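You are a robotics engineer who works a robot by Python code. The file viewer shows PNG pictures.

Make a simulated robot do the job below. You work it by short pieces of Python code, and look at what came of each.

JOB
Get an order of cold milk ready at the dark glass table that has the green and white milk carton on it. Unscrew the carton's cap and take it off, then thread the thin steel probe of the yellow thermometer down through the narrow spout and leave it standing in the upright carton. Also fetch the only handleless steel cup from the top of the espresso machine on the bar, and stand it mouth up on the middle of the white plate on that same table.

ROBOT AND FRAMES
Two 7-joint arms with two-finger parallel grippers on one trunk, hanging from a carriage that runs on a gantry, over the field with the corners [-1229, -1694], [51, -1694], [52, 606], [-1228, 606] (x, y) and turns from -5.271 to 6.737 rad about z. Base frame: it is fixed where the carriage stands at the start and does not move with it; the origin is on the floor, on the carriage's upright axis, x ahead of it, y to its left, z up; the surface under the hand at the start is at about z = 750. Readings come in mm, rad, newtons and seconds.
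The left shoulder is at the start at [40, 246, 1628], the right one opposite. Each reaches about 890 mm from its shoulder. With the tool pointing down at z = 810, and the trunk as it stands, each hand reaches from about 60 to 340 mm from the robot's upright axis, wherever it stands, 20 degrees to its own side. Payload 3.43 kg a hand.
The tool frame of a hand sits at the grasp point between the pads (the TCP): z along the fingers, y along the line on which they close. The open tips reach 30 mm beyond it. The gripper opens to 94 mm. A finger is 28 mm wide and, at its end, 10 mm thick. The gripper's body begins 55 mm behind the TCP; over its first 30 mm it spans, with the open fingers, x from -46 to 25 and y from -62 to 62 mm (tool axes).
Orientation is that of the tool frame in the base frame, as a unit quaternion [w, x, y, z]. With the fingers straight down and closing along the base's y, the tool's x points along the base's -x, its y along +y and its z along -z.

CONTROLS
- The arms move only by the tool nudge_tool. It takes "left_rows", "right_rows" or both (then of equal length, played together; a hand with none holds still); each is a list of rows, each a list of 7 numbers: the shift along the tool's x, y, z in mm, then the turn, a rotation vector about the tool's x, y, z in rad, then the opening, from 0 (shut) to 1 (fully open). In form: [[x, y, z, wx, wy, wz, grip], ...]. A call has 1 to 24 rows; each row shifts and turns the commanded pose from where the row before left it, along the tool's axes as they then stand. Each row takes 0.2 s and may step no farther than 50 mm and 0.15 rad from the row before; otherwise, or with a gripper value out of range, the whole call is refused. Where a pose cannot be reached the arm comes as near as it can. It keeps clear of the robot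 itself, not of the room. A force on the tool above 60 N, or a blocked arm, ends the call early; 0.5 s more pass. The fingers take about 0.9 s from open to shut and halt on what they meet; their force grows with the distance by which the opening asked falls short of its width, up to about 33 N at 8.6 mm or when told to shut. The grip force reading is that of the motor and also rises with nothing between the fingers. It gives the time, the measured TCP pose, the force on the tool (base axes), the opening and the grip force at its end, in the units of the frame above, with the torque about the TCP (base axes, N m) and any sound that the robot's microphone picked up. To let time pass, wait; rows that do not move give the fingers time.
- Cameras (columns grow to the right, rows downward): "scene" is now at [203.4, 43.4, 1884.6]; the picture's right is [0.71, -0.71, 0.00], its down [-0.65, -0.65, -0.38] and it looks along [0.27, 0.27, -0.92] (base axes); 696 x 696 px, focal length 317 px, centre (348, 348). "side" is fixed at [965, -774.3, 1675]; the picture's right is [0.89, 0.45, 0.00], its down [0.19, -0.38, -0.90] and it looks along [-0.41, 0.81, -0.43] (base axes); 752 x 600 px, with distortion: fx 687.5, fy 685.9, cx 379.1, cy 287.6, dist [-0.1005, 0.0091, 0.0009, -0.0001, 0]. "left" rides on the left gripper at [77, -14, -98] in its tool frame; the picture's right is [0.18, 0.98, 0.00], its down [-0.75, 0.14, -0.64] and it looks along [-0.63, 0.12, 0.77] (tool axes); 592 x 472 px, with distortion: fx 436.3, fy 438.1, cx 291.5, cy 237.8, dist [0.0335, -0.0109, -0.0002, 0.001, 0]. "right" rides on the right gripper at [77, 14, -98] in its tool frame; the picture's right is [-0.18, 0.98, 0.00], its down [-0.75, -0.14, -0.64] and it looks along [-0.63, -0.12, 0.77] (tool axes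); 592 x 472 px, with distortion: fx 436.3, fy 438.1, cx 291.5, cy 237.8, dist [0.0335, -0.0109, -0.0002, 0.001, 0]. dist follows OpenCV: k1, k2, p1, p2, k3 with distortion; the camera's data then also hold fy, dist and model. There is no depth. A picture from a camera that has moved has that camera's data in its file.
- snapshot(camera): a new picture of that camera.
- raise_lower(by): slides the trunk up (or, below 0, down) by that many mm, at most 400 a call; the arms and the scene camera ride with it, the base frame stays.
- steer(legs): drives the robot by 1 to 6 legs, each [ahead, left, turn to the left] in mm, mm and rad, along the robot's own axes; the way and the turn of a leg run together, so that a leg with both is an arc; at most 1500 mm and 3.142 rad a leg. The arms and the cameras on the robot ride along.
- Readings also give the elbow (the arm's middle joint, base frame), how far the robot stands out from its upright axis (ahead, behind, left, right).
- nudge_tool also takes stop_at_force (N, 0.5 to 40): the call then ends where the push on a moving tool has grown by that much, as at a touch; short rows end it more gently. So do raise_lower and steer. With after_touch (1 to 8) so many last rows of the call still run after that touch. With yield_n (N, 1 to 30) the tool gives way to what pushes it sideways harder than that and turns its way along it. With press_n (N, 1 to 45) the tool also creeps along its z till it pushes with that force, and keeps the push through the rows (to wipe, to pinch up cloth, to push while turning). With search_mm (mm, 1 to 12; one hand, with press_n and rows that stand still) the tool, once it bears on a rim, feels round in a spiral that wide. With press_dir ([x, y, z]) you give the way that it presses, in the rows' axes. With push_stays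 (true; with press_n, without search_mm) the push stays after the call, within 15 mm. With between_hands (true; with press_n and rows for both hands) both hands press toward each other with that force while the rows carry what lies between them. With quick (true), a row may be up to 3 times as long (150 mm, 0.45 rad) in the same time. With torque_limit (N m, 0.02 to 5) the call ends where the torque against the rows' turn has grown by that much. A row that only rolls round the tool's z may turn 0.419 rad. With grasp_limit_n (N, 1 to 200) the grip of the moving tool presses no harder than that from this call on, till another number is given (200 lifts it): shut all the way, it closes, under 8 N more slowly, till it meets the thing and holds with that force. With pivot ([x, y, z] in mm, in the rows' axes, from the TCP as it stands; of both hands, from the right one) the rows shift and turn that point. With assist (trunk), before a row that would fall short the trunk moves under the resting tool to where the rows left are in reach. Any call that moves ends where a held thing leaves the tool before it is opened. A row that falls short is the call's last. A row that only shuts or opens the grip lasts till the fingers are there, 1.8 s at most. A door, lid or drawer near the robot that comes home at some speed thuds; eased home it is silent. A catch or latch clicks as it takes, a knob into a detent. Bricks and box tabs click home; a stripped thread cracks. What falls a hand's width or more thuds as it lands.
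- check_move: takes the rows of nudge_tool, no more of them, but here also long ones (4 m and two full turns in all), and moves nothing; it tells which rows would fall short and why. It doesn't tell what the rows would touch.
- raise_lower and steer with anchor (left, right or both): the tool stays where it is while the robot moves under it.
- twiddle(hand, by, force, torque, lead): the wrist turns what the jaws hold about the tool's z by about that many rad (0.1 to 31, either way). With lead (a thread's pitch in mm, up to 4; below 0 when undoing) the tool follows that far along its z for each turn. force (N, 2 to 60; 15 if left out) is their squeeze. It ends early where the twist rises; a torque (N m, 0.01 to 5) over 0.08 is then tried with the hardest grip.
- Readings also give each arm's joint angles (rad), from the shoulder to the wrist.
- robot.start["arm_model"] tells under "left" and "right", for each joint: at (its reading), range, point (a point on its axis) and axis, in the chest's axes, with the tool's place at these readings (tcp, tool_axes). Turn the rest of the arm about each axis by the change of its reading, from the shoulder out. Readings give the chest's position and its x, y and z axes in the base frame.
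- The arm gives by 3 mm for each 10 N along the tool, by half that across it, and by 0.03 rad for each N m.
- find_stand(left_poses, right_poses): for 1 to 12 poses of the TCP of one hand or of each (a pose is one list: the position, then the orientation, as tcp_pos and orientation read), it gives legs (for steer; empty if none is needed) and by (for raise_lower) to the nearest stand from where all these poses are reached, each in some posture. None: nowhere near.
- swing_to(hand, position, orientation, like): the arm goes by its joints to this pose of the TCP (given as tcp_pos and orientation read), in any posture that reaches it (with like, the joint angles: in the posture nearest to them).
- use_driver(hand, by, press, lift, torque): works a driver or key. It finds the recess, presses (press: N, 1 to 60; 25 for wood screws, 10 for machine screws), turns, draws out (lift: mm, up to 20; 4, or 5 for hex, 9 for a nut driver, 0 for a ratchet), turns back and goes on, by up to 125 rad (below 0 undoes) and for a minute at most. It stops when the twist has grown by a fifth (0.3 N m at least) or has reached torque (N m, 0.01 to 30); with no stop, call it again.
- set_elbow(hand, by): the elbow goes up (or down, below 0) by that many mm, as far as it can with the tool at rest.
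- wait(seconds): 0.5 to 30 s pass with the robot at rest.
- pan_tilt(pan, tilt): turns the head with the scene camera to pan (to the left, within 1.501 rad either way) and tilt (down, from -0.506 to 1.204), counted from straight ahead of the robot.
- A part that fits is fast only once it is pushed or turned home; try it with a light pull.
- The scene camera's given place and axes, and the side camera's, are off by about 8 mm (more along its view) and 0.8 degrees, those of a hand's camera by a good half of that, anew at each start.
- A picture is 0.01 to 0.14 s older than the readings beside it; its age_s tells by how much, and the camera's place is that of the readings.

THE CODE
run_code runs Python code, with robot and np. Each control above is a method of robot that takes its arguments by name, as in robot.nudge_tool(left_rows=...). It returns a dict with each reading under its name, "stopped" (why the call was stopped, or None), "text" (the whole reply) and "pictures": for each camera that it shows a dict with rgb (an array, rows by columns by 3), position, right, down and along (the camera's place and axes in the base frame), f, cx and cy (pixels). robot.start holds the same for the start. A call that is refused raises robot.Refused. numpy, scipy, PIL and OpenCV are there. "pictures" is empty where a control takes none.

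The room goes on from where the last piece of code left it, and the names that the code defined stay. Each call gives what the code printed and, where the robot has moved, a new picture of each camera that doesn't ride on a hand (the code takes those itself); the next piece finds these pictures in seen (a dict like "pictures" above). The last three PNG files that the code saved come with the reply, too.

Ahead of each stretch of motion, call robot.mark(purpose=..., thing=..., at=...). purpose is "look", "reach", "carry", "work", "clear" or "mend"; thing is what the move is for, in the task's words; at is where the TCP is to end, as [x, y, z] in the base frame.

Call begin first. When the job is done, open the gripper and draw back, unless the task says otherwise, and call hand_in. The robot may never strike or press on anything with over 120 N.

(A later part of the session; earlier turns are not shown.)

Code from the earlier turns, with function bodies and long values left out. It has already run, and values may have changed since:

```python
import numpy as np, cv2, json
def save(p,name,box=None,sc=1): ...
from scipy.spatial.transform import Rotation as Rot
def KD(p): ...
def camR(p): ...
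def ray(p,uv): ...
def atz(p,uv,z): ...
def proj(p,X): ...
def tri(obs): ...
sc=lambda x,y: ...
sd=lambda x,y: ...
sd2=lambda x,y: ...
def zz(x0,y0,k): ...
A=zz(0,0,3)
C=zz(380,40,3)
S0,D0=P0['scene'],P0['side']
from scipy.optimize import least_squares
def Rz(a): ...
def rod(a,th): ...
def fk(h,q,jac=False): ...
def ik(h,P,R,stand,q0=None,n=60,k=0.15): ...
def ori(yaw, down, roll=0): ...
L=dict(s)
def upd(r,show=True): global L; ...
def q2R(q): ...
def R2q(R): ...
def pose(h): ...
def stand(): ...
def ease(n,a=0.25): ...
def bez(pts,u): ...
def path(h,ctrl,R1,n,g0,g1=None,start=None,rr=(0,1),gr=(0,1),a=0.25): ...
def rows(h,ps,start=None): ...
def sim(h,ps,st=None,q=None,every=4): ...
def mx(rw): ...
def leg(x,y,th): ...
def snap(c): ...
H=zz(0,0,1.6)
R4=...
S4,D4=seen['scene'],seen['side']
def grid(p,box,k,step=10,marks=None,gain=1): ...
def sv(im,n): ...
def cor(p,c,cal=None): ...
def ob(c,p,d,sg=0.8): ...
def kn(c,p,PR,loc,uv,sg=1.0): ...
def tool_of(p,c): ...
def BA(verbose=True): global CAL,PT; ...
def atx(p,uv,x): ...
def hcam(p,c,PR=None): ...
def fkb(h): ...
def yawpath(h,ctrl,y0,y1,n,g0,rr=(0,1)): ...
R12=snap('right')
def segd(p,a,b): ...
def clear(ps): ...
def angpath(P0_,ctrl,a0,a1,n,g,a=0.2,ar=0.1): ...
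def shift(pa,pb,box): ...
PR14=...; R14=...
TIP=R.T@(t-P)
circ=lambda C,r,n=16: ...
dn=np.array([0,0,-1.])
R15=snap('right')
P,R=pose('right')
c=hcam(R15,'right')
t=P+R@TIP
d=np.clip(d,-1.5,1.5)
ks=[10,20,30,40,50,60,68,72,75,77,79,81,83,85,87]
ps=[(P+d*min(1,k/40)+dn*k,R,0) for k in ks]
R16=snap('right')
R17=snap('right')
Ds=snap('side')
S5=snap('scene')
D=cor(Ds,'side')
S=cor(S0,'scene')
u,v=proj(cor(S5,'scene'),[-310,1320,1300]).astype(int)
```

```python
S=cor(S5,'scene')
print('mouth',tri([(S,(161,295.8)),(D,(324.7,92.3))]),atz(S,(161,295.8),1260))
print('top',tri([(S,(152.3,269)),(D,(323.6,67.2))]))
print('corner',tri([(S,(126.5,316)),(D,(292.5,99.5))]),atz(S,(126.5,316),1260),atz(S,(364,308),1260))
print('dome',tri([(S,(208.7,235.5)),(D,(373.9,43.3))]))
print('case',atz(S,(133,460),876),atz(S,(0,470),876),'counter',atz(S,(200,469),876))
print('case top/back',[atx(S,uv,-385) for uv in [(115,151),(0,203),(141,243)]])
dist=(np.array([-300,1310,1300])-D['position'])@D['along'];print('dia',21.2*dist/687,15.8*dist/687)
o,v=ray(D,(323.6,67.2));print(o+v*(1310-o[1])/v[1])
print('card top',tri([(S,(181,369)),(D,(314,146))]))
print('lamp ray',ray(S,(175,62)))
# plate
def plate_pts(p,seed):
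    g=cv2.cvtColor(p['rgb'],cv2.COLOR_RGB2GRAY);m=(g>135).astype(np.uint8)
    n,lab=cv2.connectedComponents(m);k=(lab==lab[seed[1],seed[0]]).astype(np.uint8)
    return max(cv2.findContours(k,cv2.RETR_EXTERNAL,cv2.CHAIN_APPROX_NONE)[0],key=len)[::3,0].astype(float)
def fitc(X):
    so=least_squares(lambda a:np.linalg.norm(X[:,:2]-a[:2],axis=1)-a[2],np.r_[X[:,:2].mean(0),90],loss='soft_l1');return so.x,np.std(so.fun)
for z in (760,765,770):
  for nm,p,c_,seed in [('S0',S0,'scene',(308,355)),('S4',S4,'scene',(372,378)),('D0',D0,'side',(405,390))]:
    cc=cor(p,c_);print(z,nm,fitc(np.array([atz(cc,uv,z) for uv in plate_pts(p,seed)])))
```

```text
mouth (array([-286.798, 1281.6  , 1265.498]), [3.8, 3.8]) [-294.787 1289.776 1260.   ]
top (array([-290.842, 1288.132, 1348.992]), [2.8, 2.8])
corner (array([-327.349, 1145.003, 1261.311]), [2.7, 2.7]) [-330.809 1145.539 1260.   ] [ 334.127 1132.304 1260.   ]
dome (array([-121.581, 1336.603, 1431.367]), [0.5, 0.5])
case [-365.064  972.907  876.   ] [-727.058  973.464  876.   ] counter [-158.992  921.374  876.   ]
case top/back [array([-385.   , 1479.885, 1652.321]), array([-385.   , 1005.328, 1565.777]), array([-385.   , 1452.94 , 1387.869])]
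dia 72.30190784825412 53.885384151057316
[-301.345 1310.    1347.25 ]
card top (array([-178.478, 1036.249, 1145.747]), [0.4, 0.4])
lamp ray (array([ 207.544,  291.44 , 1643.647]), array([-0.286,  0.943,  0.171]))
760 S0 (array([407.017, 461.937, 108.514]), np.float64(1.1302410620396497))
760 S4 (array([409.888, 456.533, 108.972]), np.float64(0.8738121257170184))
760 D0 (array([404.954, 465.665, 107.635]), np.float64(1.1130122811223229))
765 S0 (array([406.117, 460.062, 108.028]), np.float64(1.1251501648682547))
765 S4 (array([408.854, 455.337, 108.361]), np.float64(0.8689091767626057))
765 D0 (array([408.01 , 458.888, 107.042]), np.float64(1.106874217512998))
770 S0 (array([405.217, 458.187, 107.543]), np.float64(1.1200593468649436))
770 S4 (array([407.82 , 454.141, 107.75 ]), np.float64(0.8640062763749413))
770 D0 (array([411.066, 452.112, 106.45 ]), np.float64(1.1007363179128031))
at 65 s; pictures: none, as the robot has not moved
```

```python
X,e=tri([(cor(S0,'scene'),(329,285)),(cor(R4,'right'),H(856,162)),(hcam(R14,'right',PR14),H(35,490))]);print('lamp mirror',X,e)
X,e=tri([(cor(S0,'scene'),(329,285)),(cor(R4,'right'),H(856,162))]);print('lamp mirror',X,1500-X[2],e)
o1,v1=ray(S,(165,30));o2,v2=ray(D,(382,486));o2=o2*[1,1,-1]+[0,0,1500];v2=v2*[1,1,-1]
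tt=np.linalg.lstsq(np.c_[v1,-v2],o2-o1,rcond=None)[0];print(o1+tt[0]*v1,o2+tt[1]*v2)
CUP=np.array([-292,1288,1260.]);PL=np.array([407.5,458.5,755.])
def best(h,P,R,st,seeds):
    o=[ik(h,P,R,st,q0=q,n=50) for q in seeds];o=[a for a in o if a[1]<2]
    return max(o,key=lambda a:a[2]) if o else (np.zeros(7),99,-1,np.zeros((7,3)))
res=[]
for hd in (19,35,50):
 for x in (-260,-180,-100,-30):
  for y in (450,520,590):
   for z in (1400,1470,1540):
    st=(x,y,np.radians(hd),z);Rp=ori(102,25)
    a=best('left',CUP+[0,0,68]-12*Rp[:,2],Rp,st,[[0.5,0.6,0.8,1.2,0,-0.8,0]])
    if a[2]<0.15: continue
    a2=best('left',CUP+[0,0,68]-110*Rp[:,2],Rp,st,[a[0]])
    bb=[]
    for ph in (0,20,40):
        Rq=ori(ph,30,180);bb.append((best('right',PL+[0,0,70]-12*Rq[:,2],Rq,st,[[0.3,0.6,-0.5,1.3,-0.3,0,-2.2]]),ph))
    b,ph=max(bb,key=lambda t:t[0][2])
    res.append((round(min(a[2],a2[2],b[2]),2),hd,x,y,z,ph,a[0].round(2),a[3][3].round(),b[0].round(2),b[3][3].round()))
res.sort(key=lambda t:-t[0])
for r_ in res[:25]: print(*r_)
```

```text
lamp mirror [ 630.38   401.397 1000.319] [111.1, 113.2, 31.1]
lamp mirror [1225.573 1308.659 -560.375] 2060.3754013704256 [6.5, 6.5]
[ -98.171 1276.276 1874.501] [ -63.445 1285.05  1883.058]
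0.46 50 -180 450 1540 40 [ 0.28  0.52  0.09  1.71  0.75 -1.11  0.03] [-402.  833. 1267.] [-0.12  0.46 -0.56  0.82  0.48  0.23 -2.26] [ 131.  225. 1228.]
0.4 50 -100 450 1540 40 [ 0.19  0.43  0.43  1.78  0.43 -1.07  0.06] [-325.  801. 1247.] [-0.26  0.43 -0.62  0.99  0.62  0.17 -2.3 ] [ 175.  199. 1229.]
0.39 50 -30 450 1540 40 [ 0.19  0.36  0.7   1.77  0.13 -1.04  0.08] [-248.  791. 1241.] [-0.34  0.38 -0.68  1.06  0.74  0.15 -2.35] [ 212.  189. 1228.]
0.37 50 -30 450 1400 40 [ 0.39  0.54  0.65  1.84  0.12 -1.35  0.05] [-254.  861. 1150.] [-0.56  0.71 -0.72  1.75  0.87 -0.19 -2.49] [ 261.   97. 1157.]
0.36 50 -180 450 1470 40 [ 0.35  0.7   0.    1.77  0.72 -1.32  0.16] [-434.  870. 1238.] [-0.3   0.65 -0.54  1.27  0.5  -0.01 -2.26] [ 146.  154. 1196.]
0.36 50 -100 450 1470 40 [ 0.25  0.54  0.39  1.83  0.43 -1.24  0.08] [-341.  834. 1203.] [-0.4   0.61 -0.62  1.39  0.66 -0.05 -2.34] [ 195.  138. 1196.]
0.36 50 -30 450 1470 40 [ 0.28  0.44  0.69  1.83  0.13 -1.2   0.06] [-250.  824. 1190.] [-0.46  0.56 -0.71  1.44  0.8  -0.05 -2.42] [ 236.  132. 1192.]
0.35 50 -260 450 1540 20 [ 0.47  0.54 -0.24  1.58  1.01 -1.14  0.01] [-450.  869. 1291.] [ 0.09  0.32 -0.4   0.54  0.51  0.13 -2.22] [  66.  307. 1219.]
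0.34 19 -30 450 1540 40 [ 0.17  0.37  1.81  1.85 -0.43 -1.08  0.  ] [ -79.  852. 1238.] [ 0.09  0.31 -1.13  0.88  0.51  0.13 -2.42] [ 155.  172. 1211.]
0.33 50 -100 450 1400 40 [ 0.37  0.65  0.37  1.84  0.38 -1.4   0.11] [-348.  869. 1165.] [-0.51  0.77 -0.6   1.69  0.71 -0.21 -2.37] [ 219.  100. 1165.]
0.31 35 -30 450 1540 40 [ 0.12  0.3   1.23  1.87 -0.13 -1.06  0.07] [-173.  808. 1229.] [-0.13  0.39 -0.9   1.01  0.63  0.12 -2.4 ] [ 186.  172. 1217.]
0.3 19 -30 450 1400 40 [ 0.32  0.63  1.71  1.92 -0.26 -1.43 -0.2 ] [ -74.  933. 1156.] [ 0.02  0.65 -1.12  1.62  0.51 -0.27 -2.54] [ 167.   65. 1113.]
0.3 35 -180 450 1540 40 [-0.03  0.48  0.59  1.89  0.64 -1.13  0.03] [-372.  825. 1246.] [ 0.15  0.36 -0.79  0.65  0.37  0.27 -2.33] [ 109.  230. 1222.]
0.29 19 -30 450 1470 40 [ 0.3   0.49  1.78  1.9  -0.36 -1.27 -0.14] [ -61.  898. 1197.] [ 0.05  0.51 -1.15  1.31  0.52 -0.1  -2.48] [ 161.  106. 1162.]
0.28 35 -30 450 1400 40 [ 0.31  0.52  1.17  1.93 -0.06 -1.39 -0.05] [-170.  889. 1138.] [-0.28  0.72 -0.9   1.71  0.69 -0.24 -2.54] [ 215.   72. 1133.]
0.27 35 -100 450 1540 40 [ 0.02  0.33  0.95  1.91  0.21 -1.08  0.06] [-266.  799. 1229.] [-0.02  0.4  -0.84  0.9   0.51  0.16 -2.36] [ 149.  189. 1219.]
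0.27 35 -30 450 1470 40 [ 0.23  0.39  1.22  1.92 -0.11 -1.23 -0.01] [-164.  848. 1179.] [-0.22  0.57 -0.91  1.41  0.66 -0.09 -2.47] [ 200.  112. 1175.]
0.26 50 -260 450 1470 20 [ 0.59  0.79 -0.43  1.66  0.86 -1.41  0.3 ] [-498.  911. 1280.] [-0.13  0.54 -0.47  1.1   0.56 -0.21 -2.2 ] [  71.  211. 1171.]
0.25 35 -260 450 1470 20 [ 0.    0.93  0.2   1.88  0.81 -1.45  0.33] [-501.  918. 1272.] [ 0.17  0.42 -0.72  0.92  0.47 -0.18 -2.27] [  46.  218. 1161.]
0.25 35 -180 450 1470 20 [-0.04  0.66  0.58  1.95  0.62 -1.33  0.11] [-403.  864. 1211.] [ 0.01  0.44 -0.77  1.14  0.63 -0.26 -2.33] [  86.  184. 1154.]
0.25 35 -100 450 1400 40 [ 0.15  0.59  0.92  1.98  0.23 -1.42  0.03] [-280.  878. 1137.] [-0.2   0.74 -0.79  1.63  0.52 -0.24 -2.44] [ 169.   80. 1135.]
0.24 19 -100 450 1540 40 [ 0.07  0.27  1.55  1.94 -0.13 -1.08  0.01] [-158.  817. 1222.] [ 0.22  0.25 -1.08  0.69  0.4   0.21 -2.38] [ 121.  204. 1217.]
0.24 50 -180 450 1400 40 [ 0.47  0.79 -0.02  1.8   0.6  -1.47  0.23] [-440.  898. 1202.] [-0.44  0.81 -0.48  1.58  0.52 -0.18 -2.26] [ 165.  111. 1168.]
0.23 35 -180 450 1400 40 [ 0.03  0.78  0.61  1.97  0.53 -1.49  0.17] [-407.  899. 1173.] [-0.08  0.74 -0.71  1.49  0.33 -0.19 -2.35] [ 118.   98. 1135.]
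0.23 35 -100 450 1470 40 [ 0.08  0.45  0.94  1.96  0.23 -1.26  0.03] [-272.  836. 1178.] [-0.12  0.59 -0.84  1.32  0.52 -0.07 -2.41] [ 159.  122. 1176.]
at 65 s; pictures: none, as the robot has not moved
```

```python
ST=(-130,440,np.radians(52),1520);Rb=Rz(ST[2]);Ob=np.array([ST[0],ST[1],ST[3]])
res=[]
for xh in (380,440,500):
 for yh in (-80,0,60):
  for zh in (-330,-420):
   Cb=Ob+Rb@[xh,yh,zh]
   ll=[];rr_=[]
   for pl_ in (-45,-60,-75):
     Rl_=ori(52+pl_,-25,180);a=best('left',Cb+[0,0,20]-12*Rl_[:,2],Rl_,ST,[[0.2,0.5,-0.5,1.3,-0.3,0.8,2.2]]);ll.append((pl_,round(a[2],2)))
   for pr2 in (45,60,75):
     Rr_=ori(52+pr2,30,180);b=best('right',Cb+[0,0,70]-12*Rr_[:,2],Rr_,ST,[[0.3,0.6,-0.5,1.6,-0.3,-0.3,-2.0]]);b2=best('right',Cb+[0,0,70]-130*Rr_[:,2],Rr_,ST,[b[0]]);rr_.append((pr2,round(b[2],2),round(b2[2],2)))
   print(xh,yh,zh,[(a,float(b)) for a,b in ll],[(a,float(b),float(c)) for a,b,c in rr_])
```

```text
380 -80 -330 [(-45, 0.17), (-60, 0.07), (-75, -1.0)] [(45, -1.0, -1.0), (60, 0.08, -1.0), (75, 0.2, 0.09)]
380 -80 -420 [(-45, 0.29), (-60, 0.24), (-75, 0.18)] [(45, 0.18, -1.0), (60, 0.26, 0.03), (75, 0.37, 0.22)]
380 0 -330 [(-45, 0.09), (-60, 0.0), (-75, -1.0)] [(45, 0.06, -1.0), (60, 0.13, -1.0), (75, 0.23, 0.04)]
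380 0 -420 [(-45, 0.24), (-60, 0.18), (-75, 0.14)] [(45, 0.24, -1.0), (60, 0.3, 0.0), (75, 0.4, 0.18)]
380 60 -330 [(-45, 0.03), (-60, -1.0), (-75, -1.0)] [(45, 0.15, -1.0), (60, 0.2, -1.0), (75, 0.3, 0.05)]
380 60 -420 [(-45, 0.2), (-60, 0.15), (-75, 0.12)] [(45, 0.33, -1.0), (60, 0.36, 0.03), (75, 0.45, 0.18)]
440 -80 -330 [(-45, 0.15), (-60, 0.07), (-75, 0.0)] [(45, 0.15, -1.0), (60, 0.25, 0.04), (75, 0.39, 0.28)]
440 -80 -420 [(-45, 0.26), (-60, 0.25), (-75, 0.21)] [(45, 0.32, 0.01), (60, 0.42, 0.18), (75, 0.55, 0.39)]
440 0 -330 [(-45, 0.08), (-60, 0.0), (-75, -1.0)] [(45, 0.22, -1.0), (60, 0.3, 0.02), (75, 0.42, 0.23)]
440 0 -420 [(-45, 0.24), (-60, 0.19), (-75, 0.16)] [(45, 0.38, 0.02), (60, 0.45, 0.15), (75, 0.57, 0.35)]
440 60 -330 [(-45, 0.02), (-60, -1.0), (-75, -1.0)] [(45, 0.3, -1.0), (60, 0.37, 0.04), (75, 0.48, 0.24)]
440 60 -420 [(-45, 0.2), (-60, 0.16), (-75, 0.14)] [(45, 0.45, 0.07), (60, 0.51, 0.18), (75, 0.63, 0.36)]
500 -80 -330 [(-45, 0.15), (-60, 0.1), (-75, 0.05)] [(45, 0.33, 0.03), (60, 0.45, 0.23), (75, 0.6, 0.48)]
500 -80 -420 [(-45, 0.24), (-60, 0.28), (-75, 0.21)] [(45, 0.48, 0.16), (60, 0.6, 0.35), (75, 0.66, 0.59)]
500 0 -330 [(-45, 0.09), (-60, 0.02), (-75, 0.0)] [(45, 0.39, 0.04), (60, 0.49, 0.21), (75, 0.63, 0.44)]
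500 0 -420 [(-45, 0.26), (-60, 0.23), (-75, 0.21)] [(45, 0.54, 0.17), (60, 0.63, 0.32), (75, 0.69, 0.55)]
500 60 -330 [(-45, 0.04), (-60, -1.0), (-75, -1.0)] [(45, 0.47, 0.1), (60, 0.55, 0.23), (75, 0.67, 0.44)]
500 60 -420 [(-45, 0.23), (-60, 0.19), (-75, 0.2)] [(45, 0.61, 0.22), (60, 0.69, 0.34), (75, 0.71, 0.55)]
at 65 s; pictures: none, as the robot has not moved
```

```python
def hand_over(Ob,Rb,xh,yh,zh,lam,mu,pl_,pr2,a1=25,a2=30):
    Rc=Rb@Rot.from_rotvec(np.radians([lam,0,0])).as_matrix()@Rot.from_rotvec(np.radians([0,mu,0])).as_matrix()
    Cb=Ob+Rb@[xh,yh,zh];Rl_=Rc@ori(pl_,-a1,180);Rr_=Rc@ori(pr2,a2,180)
    return (Cb+20*Rc[:,2]-12*Rl_[:,2],Rl_),(Cb+70*Rc[:,2]-12*Rr_[:,2],Rr_),Cb,Rc
res=[]
for xh in (440,500):
 for yh in (-40,30):
  for zh in (-340,-420):
   for lam in (20,35):
    for mu in (0,25):
     for pl_,pr2 in ((-55,70),(-65,75),(-75,75)):
      l,r2_,Cb,Rc=hand_over(Ob,Rb,xh,yh,zh,lam,mu,pl_,pr2)
      a=best('left',*l,ST,[[0.2,0.5,-0.5,1.3,-0.3,0.3,2.2]])
      b=best('right',*r2_,ST,[[0.3,0.6,-0.5,1.6,-0.3,-0.3,-2.0]]);b2=best('right',r2_[0]-120*r2_[1][:,2],r2_[1],ST,[b[0]])
      res.append((round(min(a[2],b[2],b2[2]),2),xh,yh,zh,lam,mu,pl_,pr2,a[0].round(2),b[0].round(2),b2[0].round(2)))
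res.sort(key=lambda t:-t[0])
for r_ in res[:20]: print(*r_)
```

```text
0.25 500 -40 -420 35 0 -55 70 [ 0.02 -0.01 -0.17  1.49 -0.84 -0.05  2.76] [ 0.4   0.73 -0.89  1.52 -0.32  0.68 -2.34] [ 0.31  0.98 -0.9   1.54 -0.19  0.91 -2.26]
0.24 440 -40 -420 35 0 -55 70 [-0.15  0.03 -0.22  1.67 -0.8  -0.05  2.76] [ 0.23  0.82 -0.83  1.71 -0.28  0.63 -2.37] [ 0.11  1.07 -0.82  1.7  -0.12  0.88 -2.29]
0.24 500 -40 -420 20 0 -55 70 [ 0.05 -0.04 -0.13  1.32 -0.91  0.24  2.77] [ 0.47  0.78 -0.89  1.68 -0.46  0.37 -2.35] [ 0.37  1.1  -0.85  1.8  -0.36  0.57 -2.27]
0.22 440 -40 -420 20 0 -55 70 [-0.12 -0.01 -0.17  1.51 -0.88  0.24  2.78] [ 0.29  0.86 -0.82  1.87 -0.41  0.3  -2.38] [ 0.14  1.21 -0.75  1.97 -0.26  0.54 -2.29]
0.2 500 30 -420 35 0 -55 70 [ 0.01  0.06 -0.04  1.52 -0.98 -0.    2.8 ] [ 0.43  0.62 -0.96  1.52 -0.28  0.57 -2.35] [ 0.35  0.89 -0.97  1.6  -0.16  0.76 -2.27]
0.19 500 30 -420 20 0 -55 70 [ 0.04  0.05 -0.02  1.35 -1.03  0.28  2.81] [ 0.51  0.65 -0.97  1.67 -0.42  0.24 -2.35] [ 0.43  0.99 -0.93  1.85 -0.34  0.41 -2.26]
0.18 440 30 -420 35 0 -55 70 [-0.17  0.1  -0.07  1.71 -0.94  0.01  2.82] [ 0.29  0.69 -0.93  1.7  -0.24  0.5  -2.39] [ 0.19  0.98 -0.93  1.77 -0.1   0.72 -2.31]
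0.17 440 30 -420 20 0 -55 70 [-0.14  0.07 -0.04  1.54 -1.    0.29  2.83] [ 0.36  0.72 -0.92  1.85 -0.38  0.16 -2.39] [ 0.25  1.08 -0.86  2.02 -0.28  0.35 -2.3 ]
0.17 500 -40 -420 20 0 -65 75 [ 0.16  0.   -0.12  1.21 -1.08  0.23  2.83] [ 0.55  0.79 -0.96  1.62 -0.49  0.46 -2.39] [ 0.51  1.09 -0.97  1.71 -0.4   0.68 -2.32]
0.15 500 -40 -420 35 0 -65 75 [ 0.12 -0.02 -0.11  1.4  -1.06 -0.11  2.85] [ 0.48  0.74 -0.97  1.46 -0.33  0.78 -2.37] [ 0.45  0.96 -1.03  1.44 -0.19  1.02 -2.29]
0.14 440 -40 -420 20 0 -65 75 [-0.02  0.02 -0.14  1.43 -1.06  0.21  2.86] [ 0.37  0.87 -0.88  1.82 -0.45  0.38 -2.41] [ 0.28  1.19 -0.84  1.89 -0.33  0.63 -2.34]
0.13 440 -40 -420 35 0 -65 75 [-0.05  0.01 -0.14  1.6  -1.04 -0.12  2.87] [ 0.31  0.82 -0.91  1.65 -0.3   0.71 -2.41] [ 0.25  1.06 -0.95  1.62 -0.14  0.97 -2.33]
0.13 500 30 -420 20 0 -65 75 [ 0.16  0.11 -0.07  1.24 -1.16  0.3   2.87] [ 0.58  0.65 -1.02  1.61 -0.45  0.33 -2.38] [ 0.54  0.97 -1.02  1.77 -0.38  0.51 -2.3 ]
0.12 500 -40 -420 20 0 -75 75 [ 0.31  0.06 -0.19  1.05 -1.21  0.28  2.88] [ 0.55  0.79 -0.96  1.62 -0.49  0.46 -2.39] [ 0.51  1.09 -0.97  1.71 -0.4   0.68 -2.32]
0.11 500 -40 -340 35 0 -55 70 [ 0.01 -0.09 -0.1   1.72 -0.94 -0.25  2.89] [ 0.36  0.79 -0.71  1.73 -0.41  0.55 -2.24] [ 0.2   1.06 -0.65  1.76 -0.28  0.8  -2.17]
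0.1 440 -40 -340 35 0 -55 70 [-0.17 -0.04 -0.15  1.9  -0.9  -0.24  2.9 ] [ 0.18  0.87 -0.65  1.92 -0.36  0.5  -2.26] [-0.05  1.16 -0.54  1.93 -0.17  0.78 -2.18]
0.1 440 -40 -420 35 25 -55 70 [-0.28 -0.21 -0.14  1.83 -0.68 -0.45  2.9 ] [ 0.52  0.73 -0.93  1.44 -0.65  0.8  -2.14] [ 0.59  0.95 -1.07  1.39 -0.56  1.07 -2.11]
0.1 500 -40 -340 20 0 -55 70 [-0.   -0.11 -0.05  1.6  -0.97  0.03  2.91] [ 0.47  0.83 -0.74  1.86 -0.56  0.27 -2.22] [ 0.31  1.17 -0.62  1.96 -0.44  0.51 -2.13]
0.1 500 -40 -420 35 25 -55 70 [-0.1  -0.25 -0.06  1.66 -0.71 -0.47  2.9 ] [ 0.71  0.63 -1.06  1.19 -0.66  0.91 -2.13] [ 0.79  0.82 -1.24  1.14 -0.54  1.18 -2.07]
0.1 500 30 -420 35 0 -65 75 [ 0.12  0.09 -0.03  1.43 -1.16 -0.03  2.91] [ 0.51  0.62 -1.02  1.46 -0.29  0.66 -2.38] [ 0.46  0.87 -1.07  1.51 -0.17  0.86 -2.3 ]
at 65 s; pictures: none, as the robot has not moved
```

```python
res=[];seed=[[0.3,0.6,-0.6,1.6,-0.3,0.2,-2.2]]
for xh in (450,510):
 for yh in (-30,30):
  for zh in (-340,-420):
   for lam in (0,20):
    for mu in (0,20):
     for pl_,pr2 in ((-55,70),(-70,75)):
      l,r2_,Cb,Rc=hand_over(Ob,Rb,xh,yh,zh,lam,mu,pl_,pr2)
      a=best('left',*l,ST,seed)
      b=best('right',*r2_,ST,seed);b2=best('right',r2_[0]-120*r2_[1][:,2],r2_[1],ST,[b[0]])
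      res.append((round(min(a[2],b[2],b2[2]),2),xh,yh,zh,lam,mu,pl_,pr2,a[0].round(2),b[0].round(2),b2[0].round(2),a[3][3].round()))
res.sort(key=lambda t:-t[0])
for r_ in res[:12]+[t for t in res if t[5]==0][:10]: print(*r_)
```

```text
0.71 510 30 -340 20 20 -70 75 [ 0.37  0.67 -0.84  1.71 -0.26  0.3  -2.29] [ 0.85  0.61 -1.02  1.51 -0.73  0.47 -1.99] [ 0.91  0.89 -1.08  1.58 -0.69  0.69 -1.94] [-376.  837. 1267.]
0.68 510 -30 -340 20 20 -70 75 [ 0.43  0.55 -0.93  1.68 -0.22  0.2  -2.32] [ 0.84  0.73 -1.01  1.52 -0.75  0.58 -2.02] [ 0.95  0.98 -1.13  1.53 -0.7   0.83 -1.99] [-336.  831. 1253.]
0.65 450 30 -420 0 20 -70 75 [ 0.18  0.54 -0.88  1.44 -0.04  0.79 -2.32] [ 0.84  0.6  -1.14  1.67 -0.82  0.08 -1.96] [ 0.98  0.9  -1.18  1.86 -0.81  0.27 -1.84] [-375.  775. 1225.]
0.64 510 30 -420 0 20 -55 70 [ 0.2   0.47 -0.87  1.43  0.12  0.57 -2.35] [ 0.92  0.52 -1.15  1.49 -0.82  0.08 -1.95] [ 1.06  0.83 -1.22  1.73 -0.82  0.25 -1.8 ] [-353.  767. 1217.]
0.64 510 30 -420 0 20 -70 75 [ 0.32  0.46 -0.89  1.25 -0.08  0.84 -2.28] [ 0.97  0.51 -1.21  1.43 -0.83  0.21 -2.  ] [ 1.13  0.8  -1.3   1.63 -0.81  0.39 -1.88] [-328.  794. 1227.]
0.64 510 30 -420 20 20 -70 75 [ 0.39  0.6  -0.97  1.48 -0.17  0.46 -2.37] [ 0.81  0.55 -1.13  1.32 -0.66  0.56 -2.14] [ 0.88  0.82 -1.21  1.42 -0.62  0.75 -2.07] [-355.  829. 1255.]
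0.63 450 -30 -340 20 20 -70 75 [ 0.29  0.62 -0.91  1.86 -0.17  0.14 -2.37] [ 0.67  0.82 -0.9   1.76 -0.73  0.47 -1.99] [ 0.71  1.1  -0.92  1.77 -0.69  0.75 -1.96] [-376.  811. 1247.]
0.63 450 -30 -420 0 20 -70 75 [ 0.23  0.44 -0.97  1.4   0.01  0.72 -2.34] [ 0.82  0.73 -1.11  1.71 -0.84  0.17 -1.99] [ 0.97  1.03 -1.17  1.85 -0.83  0.39 -1.91] [-339.  766. 1214.]
0.63 510 -30 -420 0 20 -55 70 [ 0.25  0.36 -0.96  1.38  0.19  0.51 -2.37] [ 0.91  0.65 -1.14  1.53 -0.84  0.17 -1.98] [ 1.06  0.94 -1.22  1.72 -0.83  0.36 -1.87] [-315.  759. 1209.]
0.62 450 30 -340 20 20 -70 75 [ 0.22  0.74 -0.81  1.89 -0.21  0.24 -2.34] [ 0.69  0.69 -0.94  1.74 -0.71  0.36 -1.97] [ 0.72  0.99 -0.93  1.82 -0.67  0.6  -1.92] [-418.  815. 1265.]
0.62 510 -30 -420 0 20 -70 75 [ 0.35  0.35 -0.96  1.21 -0.03  0.78 -2.3 ] [ 0.97  0.64 -1.2   1.47 -0.84  0.29 -2.03] [ 1.15  0.91 -1.32  1.61 -0.82  0.5  -1.94] [-293.  783. 1220.]
0.62 510 -30 -420 20 20 -70 75 [ 0.43  0.49 -1.05  1.45 -0.12  0.38 -2.38] [ 0.81  0.66 -1.13  1.33 -0.69  0.66 -2.15] [ 0.92  0.9  -1.26  1.37 -0.63  0.89 -2.11] [-318.  822. 1244.]
0.58 510 -30 -420 0 0 -70 75 [ 0.46  0.3  -1.13  1.01  0.21  1.06 -2.41] [ 0.76  0.74 -1.08  1.72 -0.67  0.07 -2.3 ] [ 0.81  1.07 -1.05  1.93 -0.66  0.24 -2.19] [-259.  793. 1228.]
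0.57 510 30 -420 0 0 -70 75 [ 0.43  0.41 -1.07  1.06  0.17  1.12 -2.4 ] [ 0.8   0.61 -1.13  1.69 -0.64 -0.03 -2.27] [ 0.85  0.94 -1.1   1.94 -0.66  0.11 -2.14] [-295.  806. 1233.]
0.5 510 -30 -420 0 0 -55 70 [ 0.34  0.29 -1.1   1.13  0.42  0.86 -2.45] [ 0.7   0.75 -1.03  1.78 -0.63 -0.04 -2.27] [ 0.7   1.09 -0.96  2.01 -0.63  0.12 -2.14] [-278.  764. 1211.]
0.5 510 -30 -420 20 0 -70 75 [ 0.59  0.5  -1.32  1.3   0.11  0.65 -2.5 ] [ 0.6   0.76 -1.02  1.59 -0.46  0.46 -2.37] [ 0.57  1.06 -1.03  1.69 -0.38  0.67 -2.3 ] [-294.  849. 1266.]
0.5 510 30 -340 20 0 -70 75 [ 0.53  0.71 -1.08  1.6  -0.09  0.57 -2.5 ] [ 0.65  0.69 -0.93  1.76 -0.53  0.25 -2.24] [ 0.58  1.02 -0.87  1.9  -0.47  0.45 -2.16] [-363.  865. 1289.]
0.5 510 30 -420 20 0 -70 75 [ 0.56  0.61 -1.26  1.34  0.07  0.73 -2.5 ] [ 0.62  0.65 -1.06  1.58 -0.43  0.36 -2.36] [ 0.59  0.96 -1.06  1.73 -0.36  0.53 -2.28] [-332.  857. 1275.]
0.49 510 -30 -340 0 0 -70 75 [ 0.45  0.44 -1.06  1.36  0.11  0.84 -2.43] [ 0.86  0.78 -1.    1.86 -0.78  0.04 -2.13] [ 0.93  1.11 -0.97  2.02 -0.77  0.26 -2.02] [-300.  816. 1239.]
0.49 510 -30 -340 20 0 -70 75 [ 0.58  0.59 -1.16  1.57 -0.05  0.48 -2.51] [ 0.61  0.81 -0.87  1.77 -0.56  0.36 -2.24] [ 0.53  1.13 -0.81  1.85 -0.48  0.6  -2.18] [-323.  861. 1278.]
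0.49 510 30 -420 0 0 -55 70 [ 0.29  0.4  -1.02  1.19  0.36  0.91 -2.44] [ 0.73  0.61 -1.08  1.74 -0.61 -0.14 -2.26] [ 0.75  0.95 -1.03  2.02 -0.63 -0.02 -2.1 ] [-317.  775. 1216.]
0.48 510 30 -340 0 0 -70 75 [ 0.4   0.54 -0.97  1.4   0.06  0.91 -2.41] [ 0.9   0.64 -1.06  1.82 -0.76 -0.07 -2.1 ] [ 0.98  0.97 -1.03  2.04 -0.76  0.12 -1.96] [-338.  822. 1247.]
at 65 s; pictures: none, as the robot has not moved
```

```python
HO=(490,0,-380,12,15,-65,75)
st=stand();Rb0=Rz(st[2]);Ob0=np.array([st[0],st[1],st[3]])
def to_now(P,R): return Ob0+Rb0@Rb.T@(P-Ob),Rb0@Rb.T@R
Rp=ori(102,25);lpre=to_now(CUP+[0,0,68]-150*Rp[:,2],Rp)
l,r2_,Cb,Rc=hand_over(Ob,Rb,*HO);rpre=to_now(r2_[0]-130*r2_[1][:,2],r2_[1])
print(lpre[0],rpre[0])
Pl,Rl=pose('left');Pr,Rr=pose('right');n=24
pl=path('left',[Pl-110*Rl[:,2],Pl-170*Rl[:,2],[620,600,1100],lpre[0]],lpre[1],n,1,0.92,rr=(0.13,1),gr=(0.5,1))
prr=path('right',[Pr-150*Rr[:,2],rpre[0]],rpre[1],n,0.75,1,rr=(0.25,1),gr=(0.3,0.8))
ck=robot.check_move(left_rows=rows('left',pl),right_rows=rows('right',prr))['text'];print(mx(rows('left',pl)),mx(rows('right',prr)),ck)
sim('left',pl,every=1);sim('right',prr,every=3)
```

```text
[ 324.298  808.101 1211.693] [ 561.025  157.882 1076.88 ]
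(np.float64(42.7), np.float64(0.073)) (np.float64(11.6), np.float64(0.06)) every row is in reach
left 0 [741. 236. 912.] [ 0.68 -0.27 -0.87  0.65  0.3  -0.3   0.46] 0.0 0.13 elb [ 244.  345. 1103.] wr [568. 236. 989.]
left 1 [729. 237. 918.] [ 0.64 -0.2  -0.95  0.79  0.32 -0.38  0.51] 0.0 0.2 elb [ 232.  364. 1089.] wr [555. 237. 995.]
left 2 [709. 238. 927.] [ 0.61 -0.11 -1.01  0.96  0.35 -0.48  0.53] 0.0 0.29 elb [ 217.  387. 1076.] wr [ 536.  238. 1004.]
left 3 [685. 244. 940.] [ 0.57 -0.02 -1.06  1.15  0.37 -0.57  0.53] 0.0 0.38 elb [ 199.  414. 1064.] wr [ 511.  244. 1017.]
left 4 [659. 261. 957.] [ 0.54  0.09 -1.08  1.34  0.39 -0.66  0.53] 0.0 0.49 elb [ 180.  445. 1057.] wr [ 486.  260. 1034.]
left 5 [637. 290. 977.] [ 0.53  0.17 -1.1   1.48  0.48 -0.76  0.51] 0.0 0.57 elb [ 165.  470. 1054.] wr [ 464.  278. 1054.]
left 6 [621. 325. 995.] [ 0.52  0.25 -1.1   1.6   0.56 -0.85  0.49] 0.0 0.65 elb [ 154.  494. 1057.] wr [ 449.  300. 1072.]
left 7 [ 607.  361. 1012.] [ 0.52  0.32 -1.09  1.69  0.63 -0.92  0.47] 0.0 0.72 elb [ 145.  515. 1061.] wr [ 437.  324. 1090.]
left 8 [ 593.  398. 1029.] [ 0.53  0.39 -1.08  1.76  0.7  -0.99  0.45] 0.0 0.75 elb [ 137.  536. 1067.] wr [ 427.  349. 1107.]
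left 9 [ 580.  435. 1045.] [ 0.53  0.45 -1.07  1.82  0.76 -1.05  0.43] 0.0 0.69 elb [ 128.  556. 1075.] wr [ 418.  374. 1123.]
left 10 [ 566.  473. 1061.] [ 0.54  0.52 -1.05  1.88  0.82 -1.11  0.41] 0.0 0.64 elb [ 120.  575. 1085.] wr [ 409.  399. 1139.]
left 11 [ 551.  509. 1076.] [ 0.56  0.59 -1.04  1.92  0.88 -1.17  0.4 ] 0.0 0.59 elb [ 111.  594. 1097.] wr [ 400.  425. 1155.]
left 12 [ 535.  546. 1092.] [ 0.57  0.66 -1.03  1.96  0.93 -1.23  0.41] 0.0 0.54 elb [ 101.  614. 1111.] wr [ 390.  451. 1170.]
left 13 [ 517.  581. 1107.] [ 0.59  0.75 -1.01  2.    0.95 -1.29  0.43] 0.0 0.51 elb [  89.  634. 1128.] wr [ 380.  476. 1186.]
left 14 [ 497.  616. 1122.] [ 0.59  0.83 -0.99  2.04  0.94 -1.34  0.48] 0.0 0.48 elb [  73.  652. 1145.] wr [ 369.  501. 1201.]
left 15 [ 476.  650. 1136.] [ 0.56  0.91 -0.91  2.07  0.9  -1.39  0.53] 0.0 0.44 elb [  53.  665. 1158.] wr [ 356.  526. 1216.]
left 16 [ 453.  683. 1151.] [ 0.49  0.96 -0.79  2.1   0.86 -1.43  0.56] 0.0 0.42 elb [  31.  672. 1164.] wr [ 342.  550. 1230.]
left 17 [ 428.  714. 1165.] [ 0.4   1.   -0.64  2.12  0.84 -1.46  0.55] 0.0 0.39 elb [  10.  675. 1167.] wr [ 327.  574. 1245.]
left 18 [ 401.  743. 1179.] [ 0.3   1.03 -0.49  2.14  0.83 -1.49  0.53] 0.0 0.37 elb [ -10.  676. 1169.] wr [ 311.  596. 1259.]
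left 19 [ 377.  766. 1190.] [ 0.21  1.04 -0.35  2.15  0.83 -1.52  0.51] 0.0 0.36 elb [ -26.  675. 1170.] wr [ 295.  614. 1270.]
left 20 [ 356.  784. 1199.] [ 0.14  1.05 -0.24  2.16  0.82 -1.53  0.49] 0.0 0.35 elb [ -39.  674. 1170.] wr [ 283.  628. 1279.]
left 21 [ 341.  796. 1205.] [ 0.08  1.05 -0.15  2.17  0.81 -1.55  0.49] 0.0 0.34 elb [ -49.  672. 1169.] wr [ 272.  638. 1286.]
left 22 [ 330.  804. 1210.] [ 0.03  1.04 -0.08  2.17  0.78 -1.56  0.49] 0.0 0.34 elb [ -55.  670. 1168.] wr [ 265.  644. 1290.]
left 23 [ 324.  808. 1212.] [ 0.01  1.03 -0.04  2.18  0.76 -1.56  0.5 ] 0.0 0.33 elb [ -59.  668. 1166.] wr [ 262.  648. 1292.]
right 0 [ 743.  216. 1036.] [ 0.72  0.62 -0.78  1.5  -0.52 -0.4  -2.13] 0.0 0.87 elb [ 415. -186. 1138.] wr [ 638.   89. 1131.]
right 3 [ 733.  205. 1044.] [ 0.73  0.68 -0.81  1.57 -0.52 -0.4  -2.07] 0.0 0.93 elb [ 414. -205. 1147.] wr [ 628.   78. 1139.]
right 6 [ 712.  184. 1059.] [ 0.71  0.78 -0.82  1.7  -0.53 -0.42 -1.99] 0.0 0.81 elb [ 407. -235. 1159.] wr [ 607.   58. 1154.]
right 9 [ 686.  166. 1073.] [ 0.72  0.89 -0.82  1.76 -0.61 -0.2  -1.93] 0.0 0.76 elb [ 402. -264. 1180.] wr [ 606.   21. 1166.]
right 12 [ 656.  152. 1083.] [ 0.73  0.97 -0.83  1.78 -0.65  0.03 -1.91] 0.0 0.73 elb [ 396. -286. 1199.] wr [ 606.   -8. 1173.]
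right 15 [ 622.  146. 1087.] [ 0.76  1.02 -0.87  1.79 -0.68  0.23 -1.93] 0.0 0.72 elb [ 392. -298. 1211.] wr [ 604.  -23. 1170.]
right 18 [ 588.  149. 1084.] [ 0.79  1.03 -0.95  1.78 -0.7   0.41 -1.96] 0.0 0.73 elb [ 395. -298. 1216.] wr [ 602.  -24. 1159.]
right 21 [ 566.  156. 1078.] [ 0.84  1.02 -1.03  1.76 -0.7   0.53 -2.  ] 0.0 0.75 elb [ 401. -292. 1219.] wr [ 602.  -17. 1148.]
right 23 [ 561.  158. 1077.] [ 0.87  1.02 -1.07  1.75 -0.69  0.56 -2.  ] 0.0 0.76 elb [ 404. -291. 1222.] wr [ 602.  -15. 1144.]
at 65 s; pictures: scene, side
```

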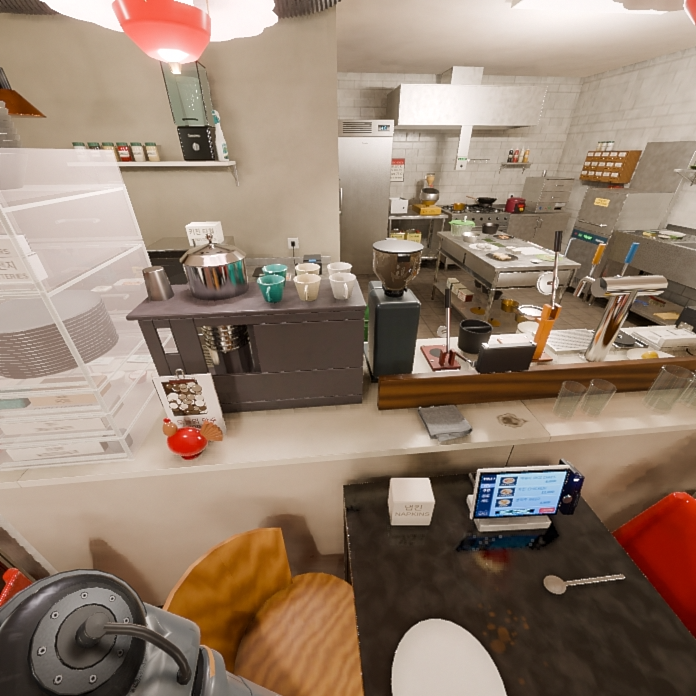

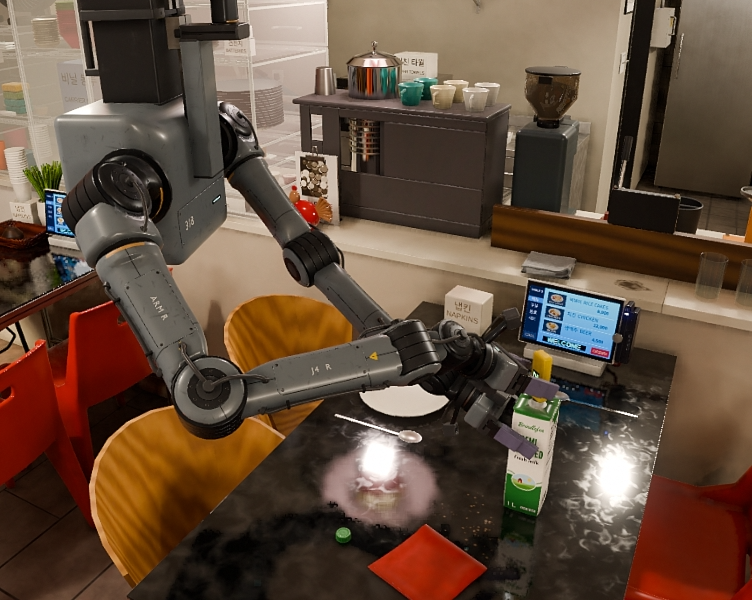

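```python
robot.mark(purpose='clear',thing="milk carton and thermometer",at=[float(v) for v in lpre[0].round()])
r=upd(robot.nudge_tool(left_rows=[[0,0,0,0,0,0,g] for g in (0.8,0.88,1)]),False)
print(L['left_grip_width'])
Pl,Rl=pose('left');Pr,Rr=pose('right');n=24
pl=path('left',[Pl-80*Rl[:,2],Pl-120*Rl[:,2],Pl-160*Rl[:,2],[620,600,1100],lpre[0]],lpre[1],n,1,0.92,rr=(0.13,1),gr=(0.5,1))
prr=path('right',[Pr-150*Rr[:,2],rpre[0]],rpre[1],16,0.75,1,rr=(0.25,1),gr=(0.3,0.8));prr+=[prr[-1]]*(n-16)
ck=robot.check_move(left_rows=rows('left',pl),right_rows=rows('right',prr))['text'];print(mx(rows('left',pl)),mx(rows('right',prr)),ck,[p[0].round() for p in pl[:6]])
if ck.startswith('every') and L['left_grip_width']>90:
    r=upd(robot.nudge_tool(left_rows=rows('left',pl),right_rows=rows('right',prr)))
    R18=snap('right');PR18=pose('right');save(R18,'a.png',None,1.6)
    L6=snap('left');PL6=pose('left');save(L6,'b.png',None,1.6)
    sv(grid(snap('side'),(480,330,590,440),7),'c.png')
```

```text
93.6
(np.float64(42.9), np.float64(0.073)) (np.float64(17.5), np.float64(0.09)) every row is in reach [array([741., 237., 912.]), array([729., 237., 918.]), array([709., 237., 927.]), array([684., 240., 939.]), array([656., 254., 956.]), array([635., 284., 976.])]
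stopped: None t 71.1
  left [324.4, 809.2, 1210.6] F [0.5, -0.1, 0.4] T [-0.03, -0.01, 0.01] w 86.0 gf 0.1 q [0.553, -0.03, 0.356, 2.121, 1.414, -0.955, -1.328]
  right [561.4, 159.6, 1078.2] F [-0.2, -0.3, 0.4] T [-0.03, -0.02, 0.02] w 94.2 gf 0.1 q [0.641, 0.885, -0.689, 1.714, -0.974, 0.452, -2.124]
  base [42.4, 136.8, 0.328] [44.7, 136.8, 1340.9]
  extra {"left joints allow a turn about the tool's z of": [1.745, -2.443], "right joints allow a turn about the tool's z of": [5.236, -1.047]}
at 71 s; pictures: scene, side, a.png, b.png, c.png
```

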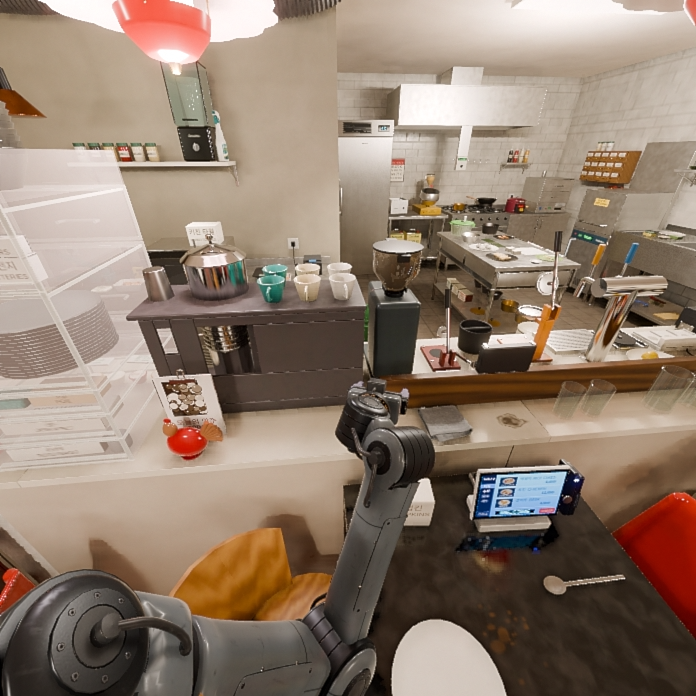

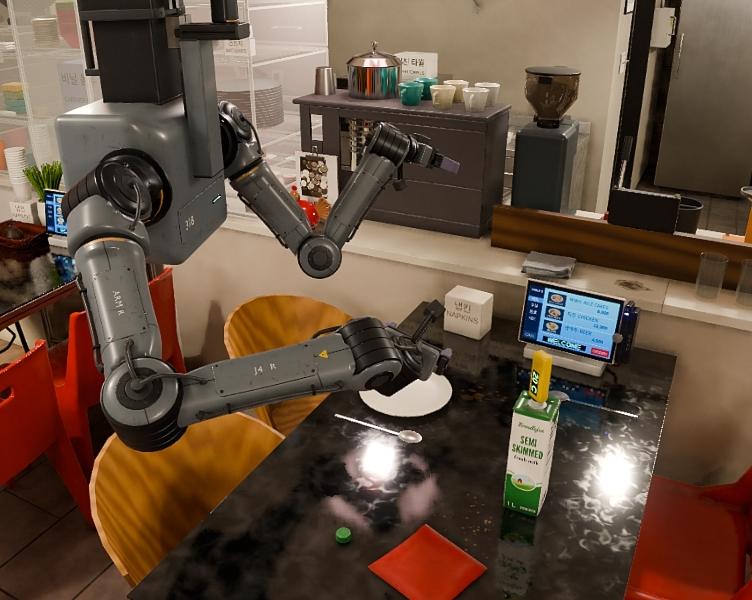

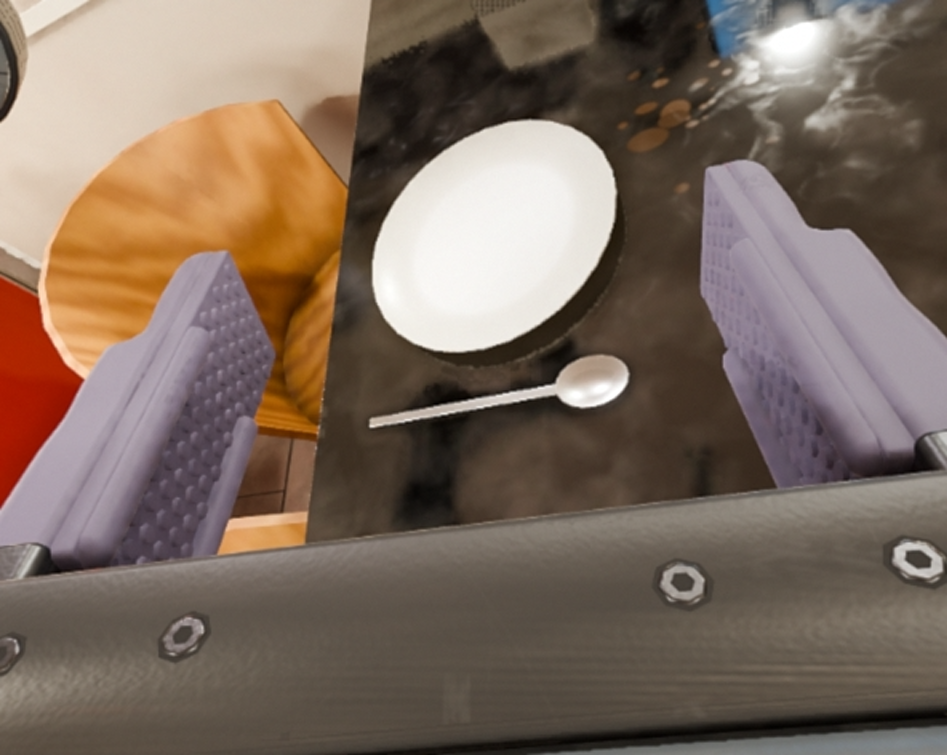

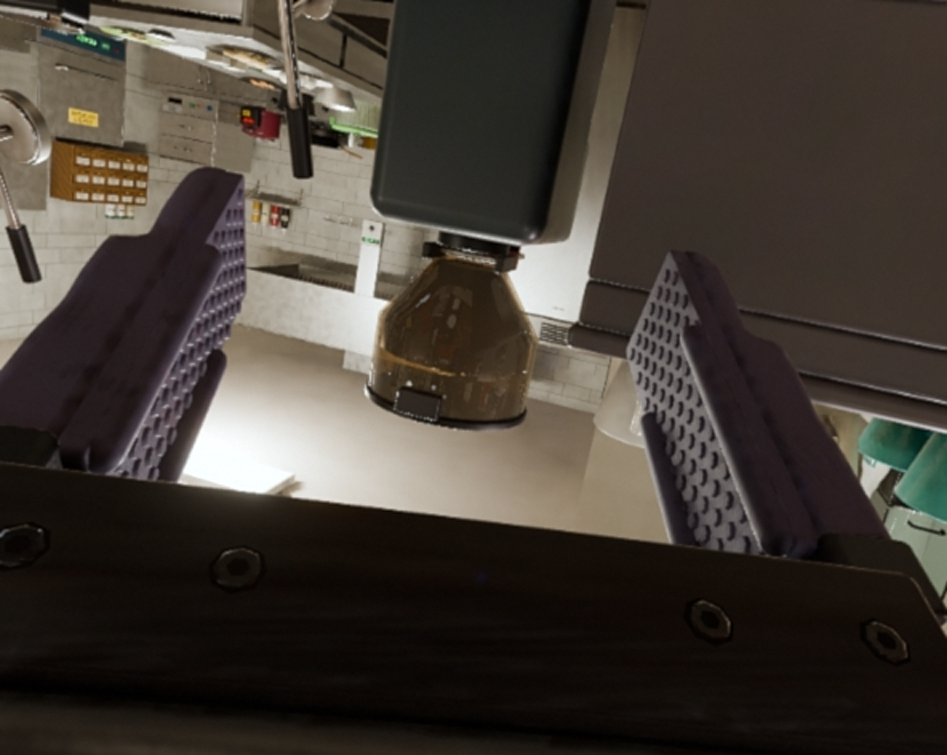

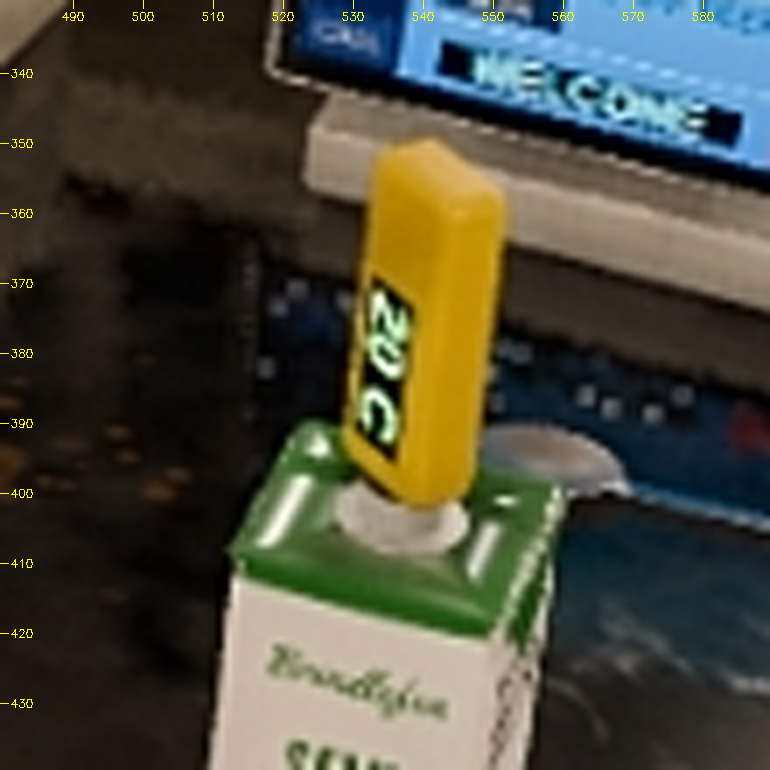

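```python
robot.mark(purpose='reach',thing="handleless steel cup",at=[-290,1277,1333])
r=upd(robot.raise_lower(by=180))
if not r['stopped']:
    r=upd(robot.steer(legs=[leg(-128,438,ST[2])]))
L7=snap('left');PL7=pose('left');save(L7,'a.png',None,1.6)
S6=snap('scene');u,v=proj(cor(S6,'scene'),CUP+[0,0,40]).astype(int);sv(grid(S6,(u-90,v-70,u+90,v+90),6),'b.png')
R19=snap('right');PR19=pose('right')
```

```text
stopped: None t 73.8
  left [326.1, 808.7, 1389.0] F [0.0, -0.7, 0.0] T [0.02, -0.01, 0.01] w 86.0 gf 0.0 q [0.553, -0.028, 0.353, 2.119, 1.415, -0.953, -1.326]
  right [561.7, 158.6, 1257.1] F [-0.2, 0.1, 0.5] T [0.01, 0.03, 0.0] w 94.2 gf 0.1 q [0.632, 0.881, -0.675, 1.714, -0.984, 0.449, -2.129]
  base [42.4, 136.8, 0.328] [43.5, 136.9, 1520.3]
stopped: None t 76.4
  left [-266.4, 1160.1, 1389.2] F [0.4, -0.2, 0.2] T [0.0, -0.01, 0.03] w 86.0 gf 0.0 q [0.555, -0.028, 0.353, 2.121, 1.419, -0.953, -1.33]
  right [289.5, 749.3, 1258.7] F [-0.1, -0.1, -0.1] T [-0.01, -0.01, 0.0] w 94.2 gf 0.0 q [0.642, 0.878, -0.681, 1.707, -0.995, 0.454, -2.133]
  base [-126.6, 446.4, 0.905] [-130.2, 444.5, 1520.1]
at 76 s; pictures: scene, side, a.png, b.png
```

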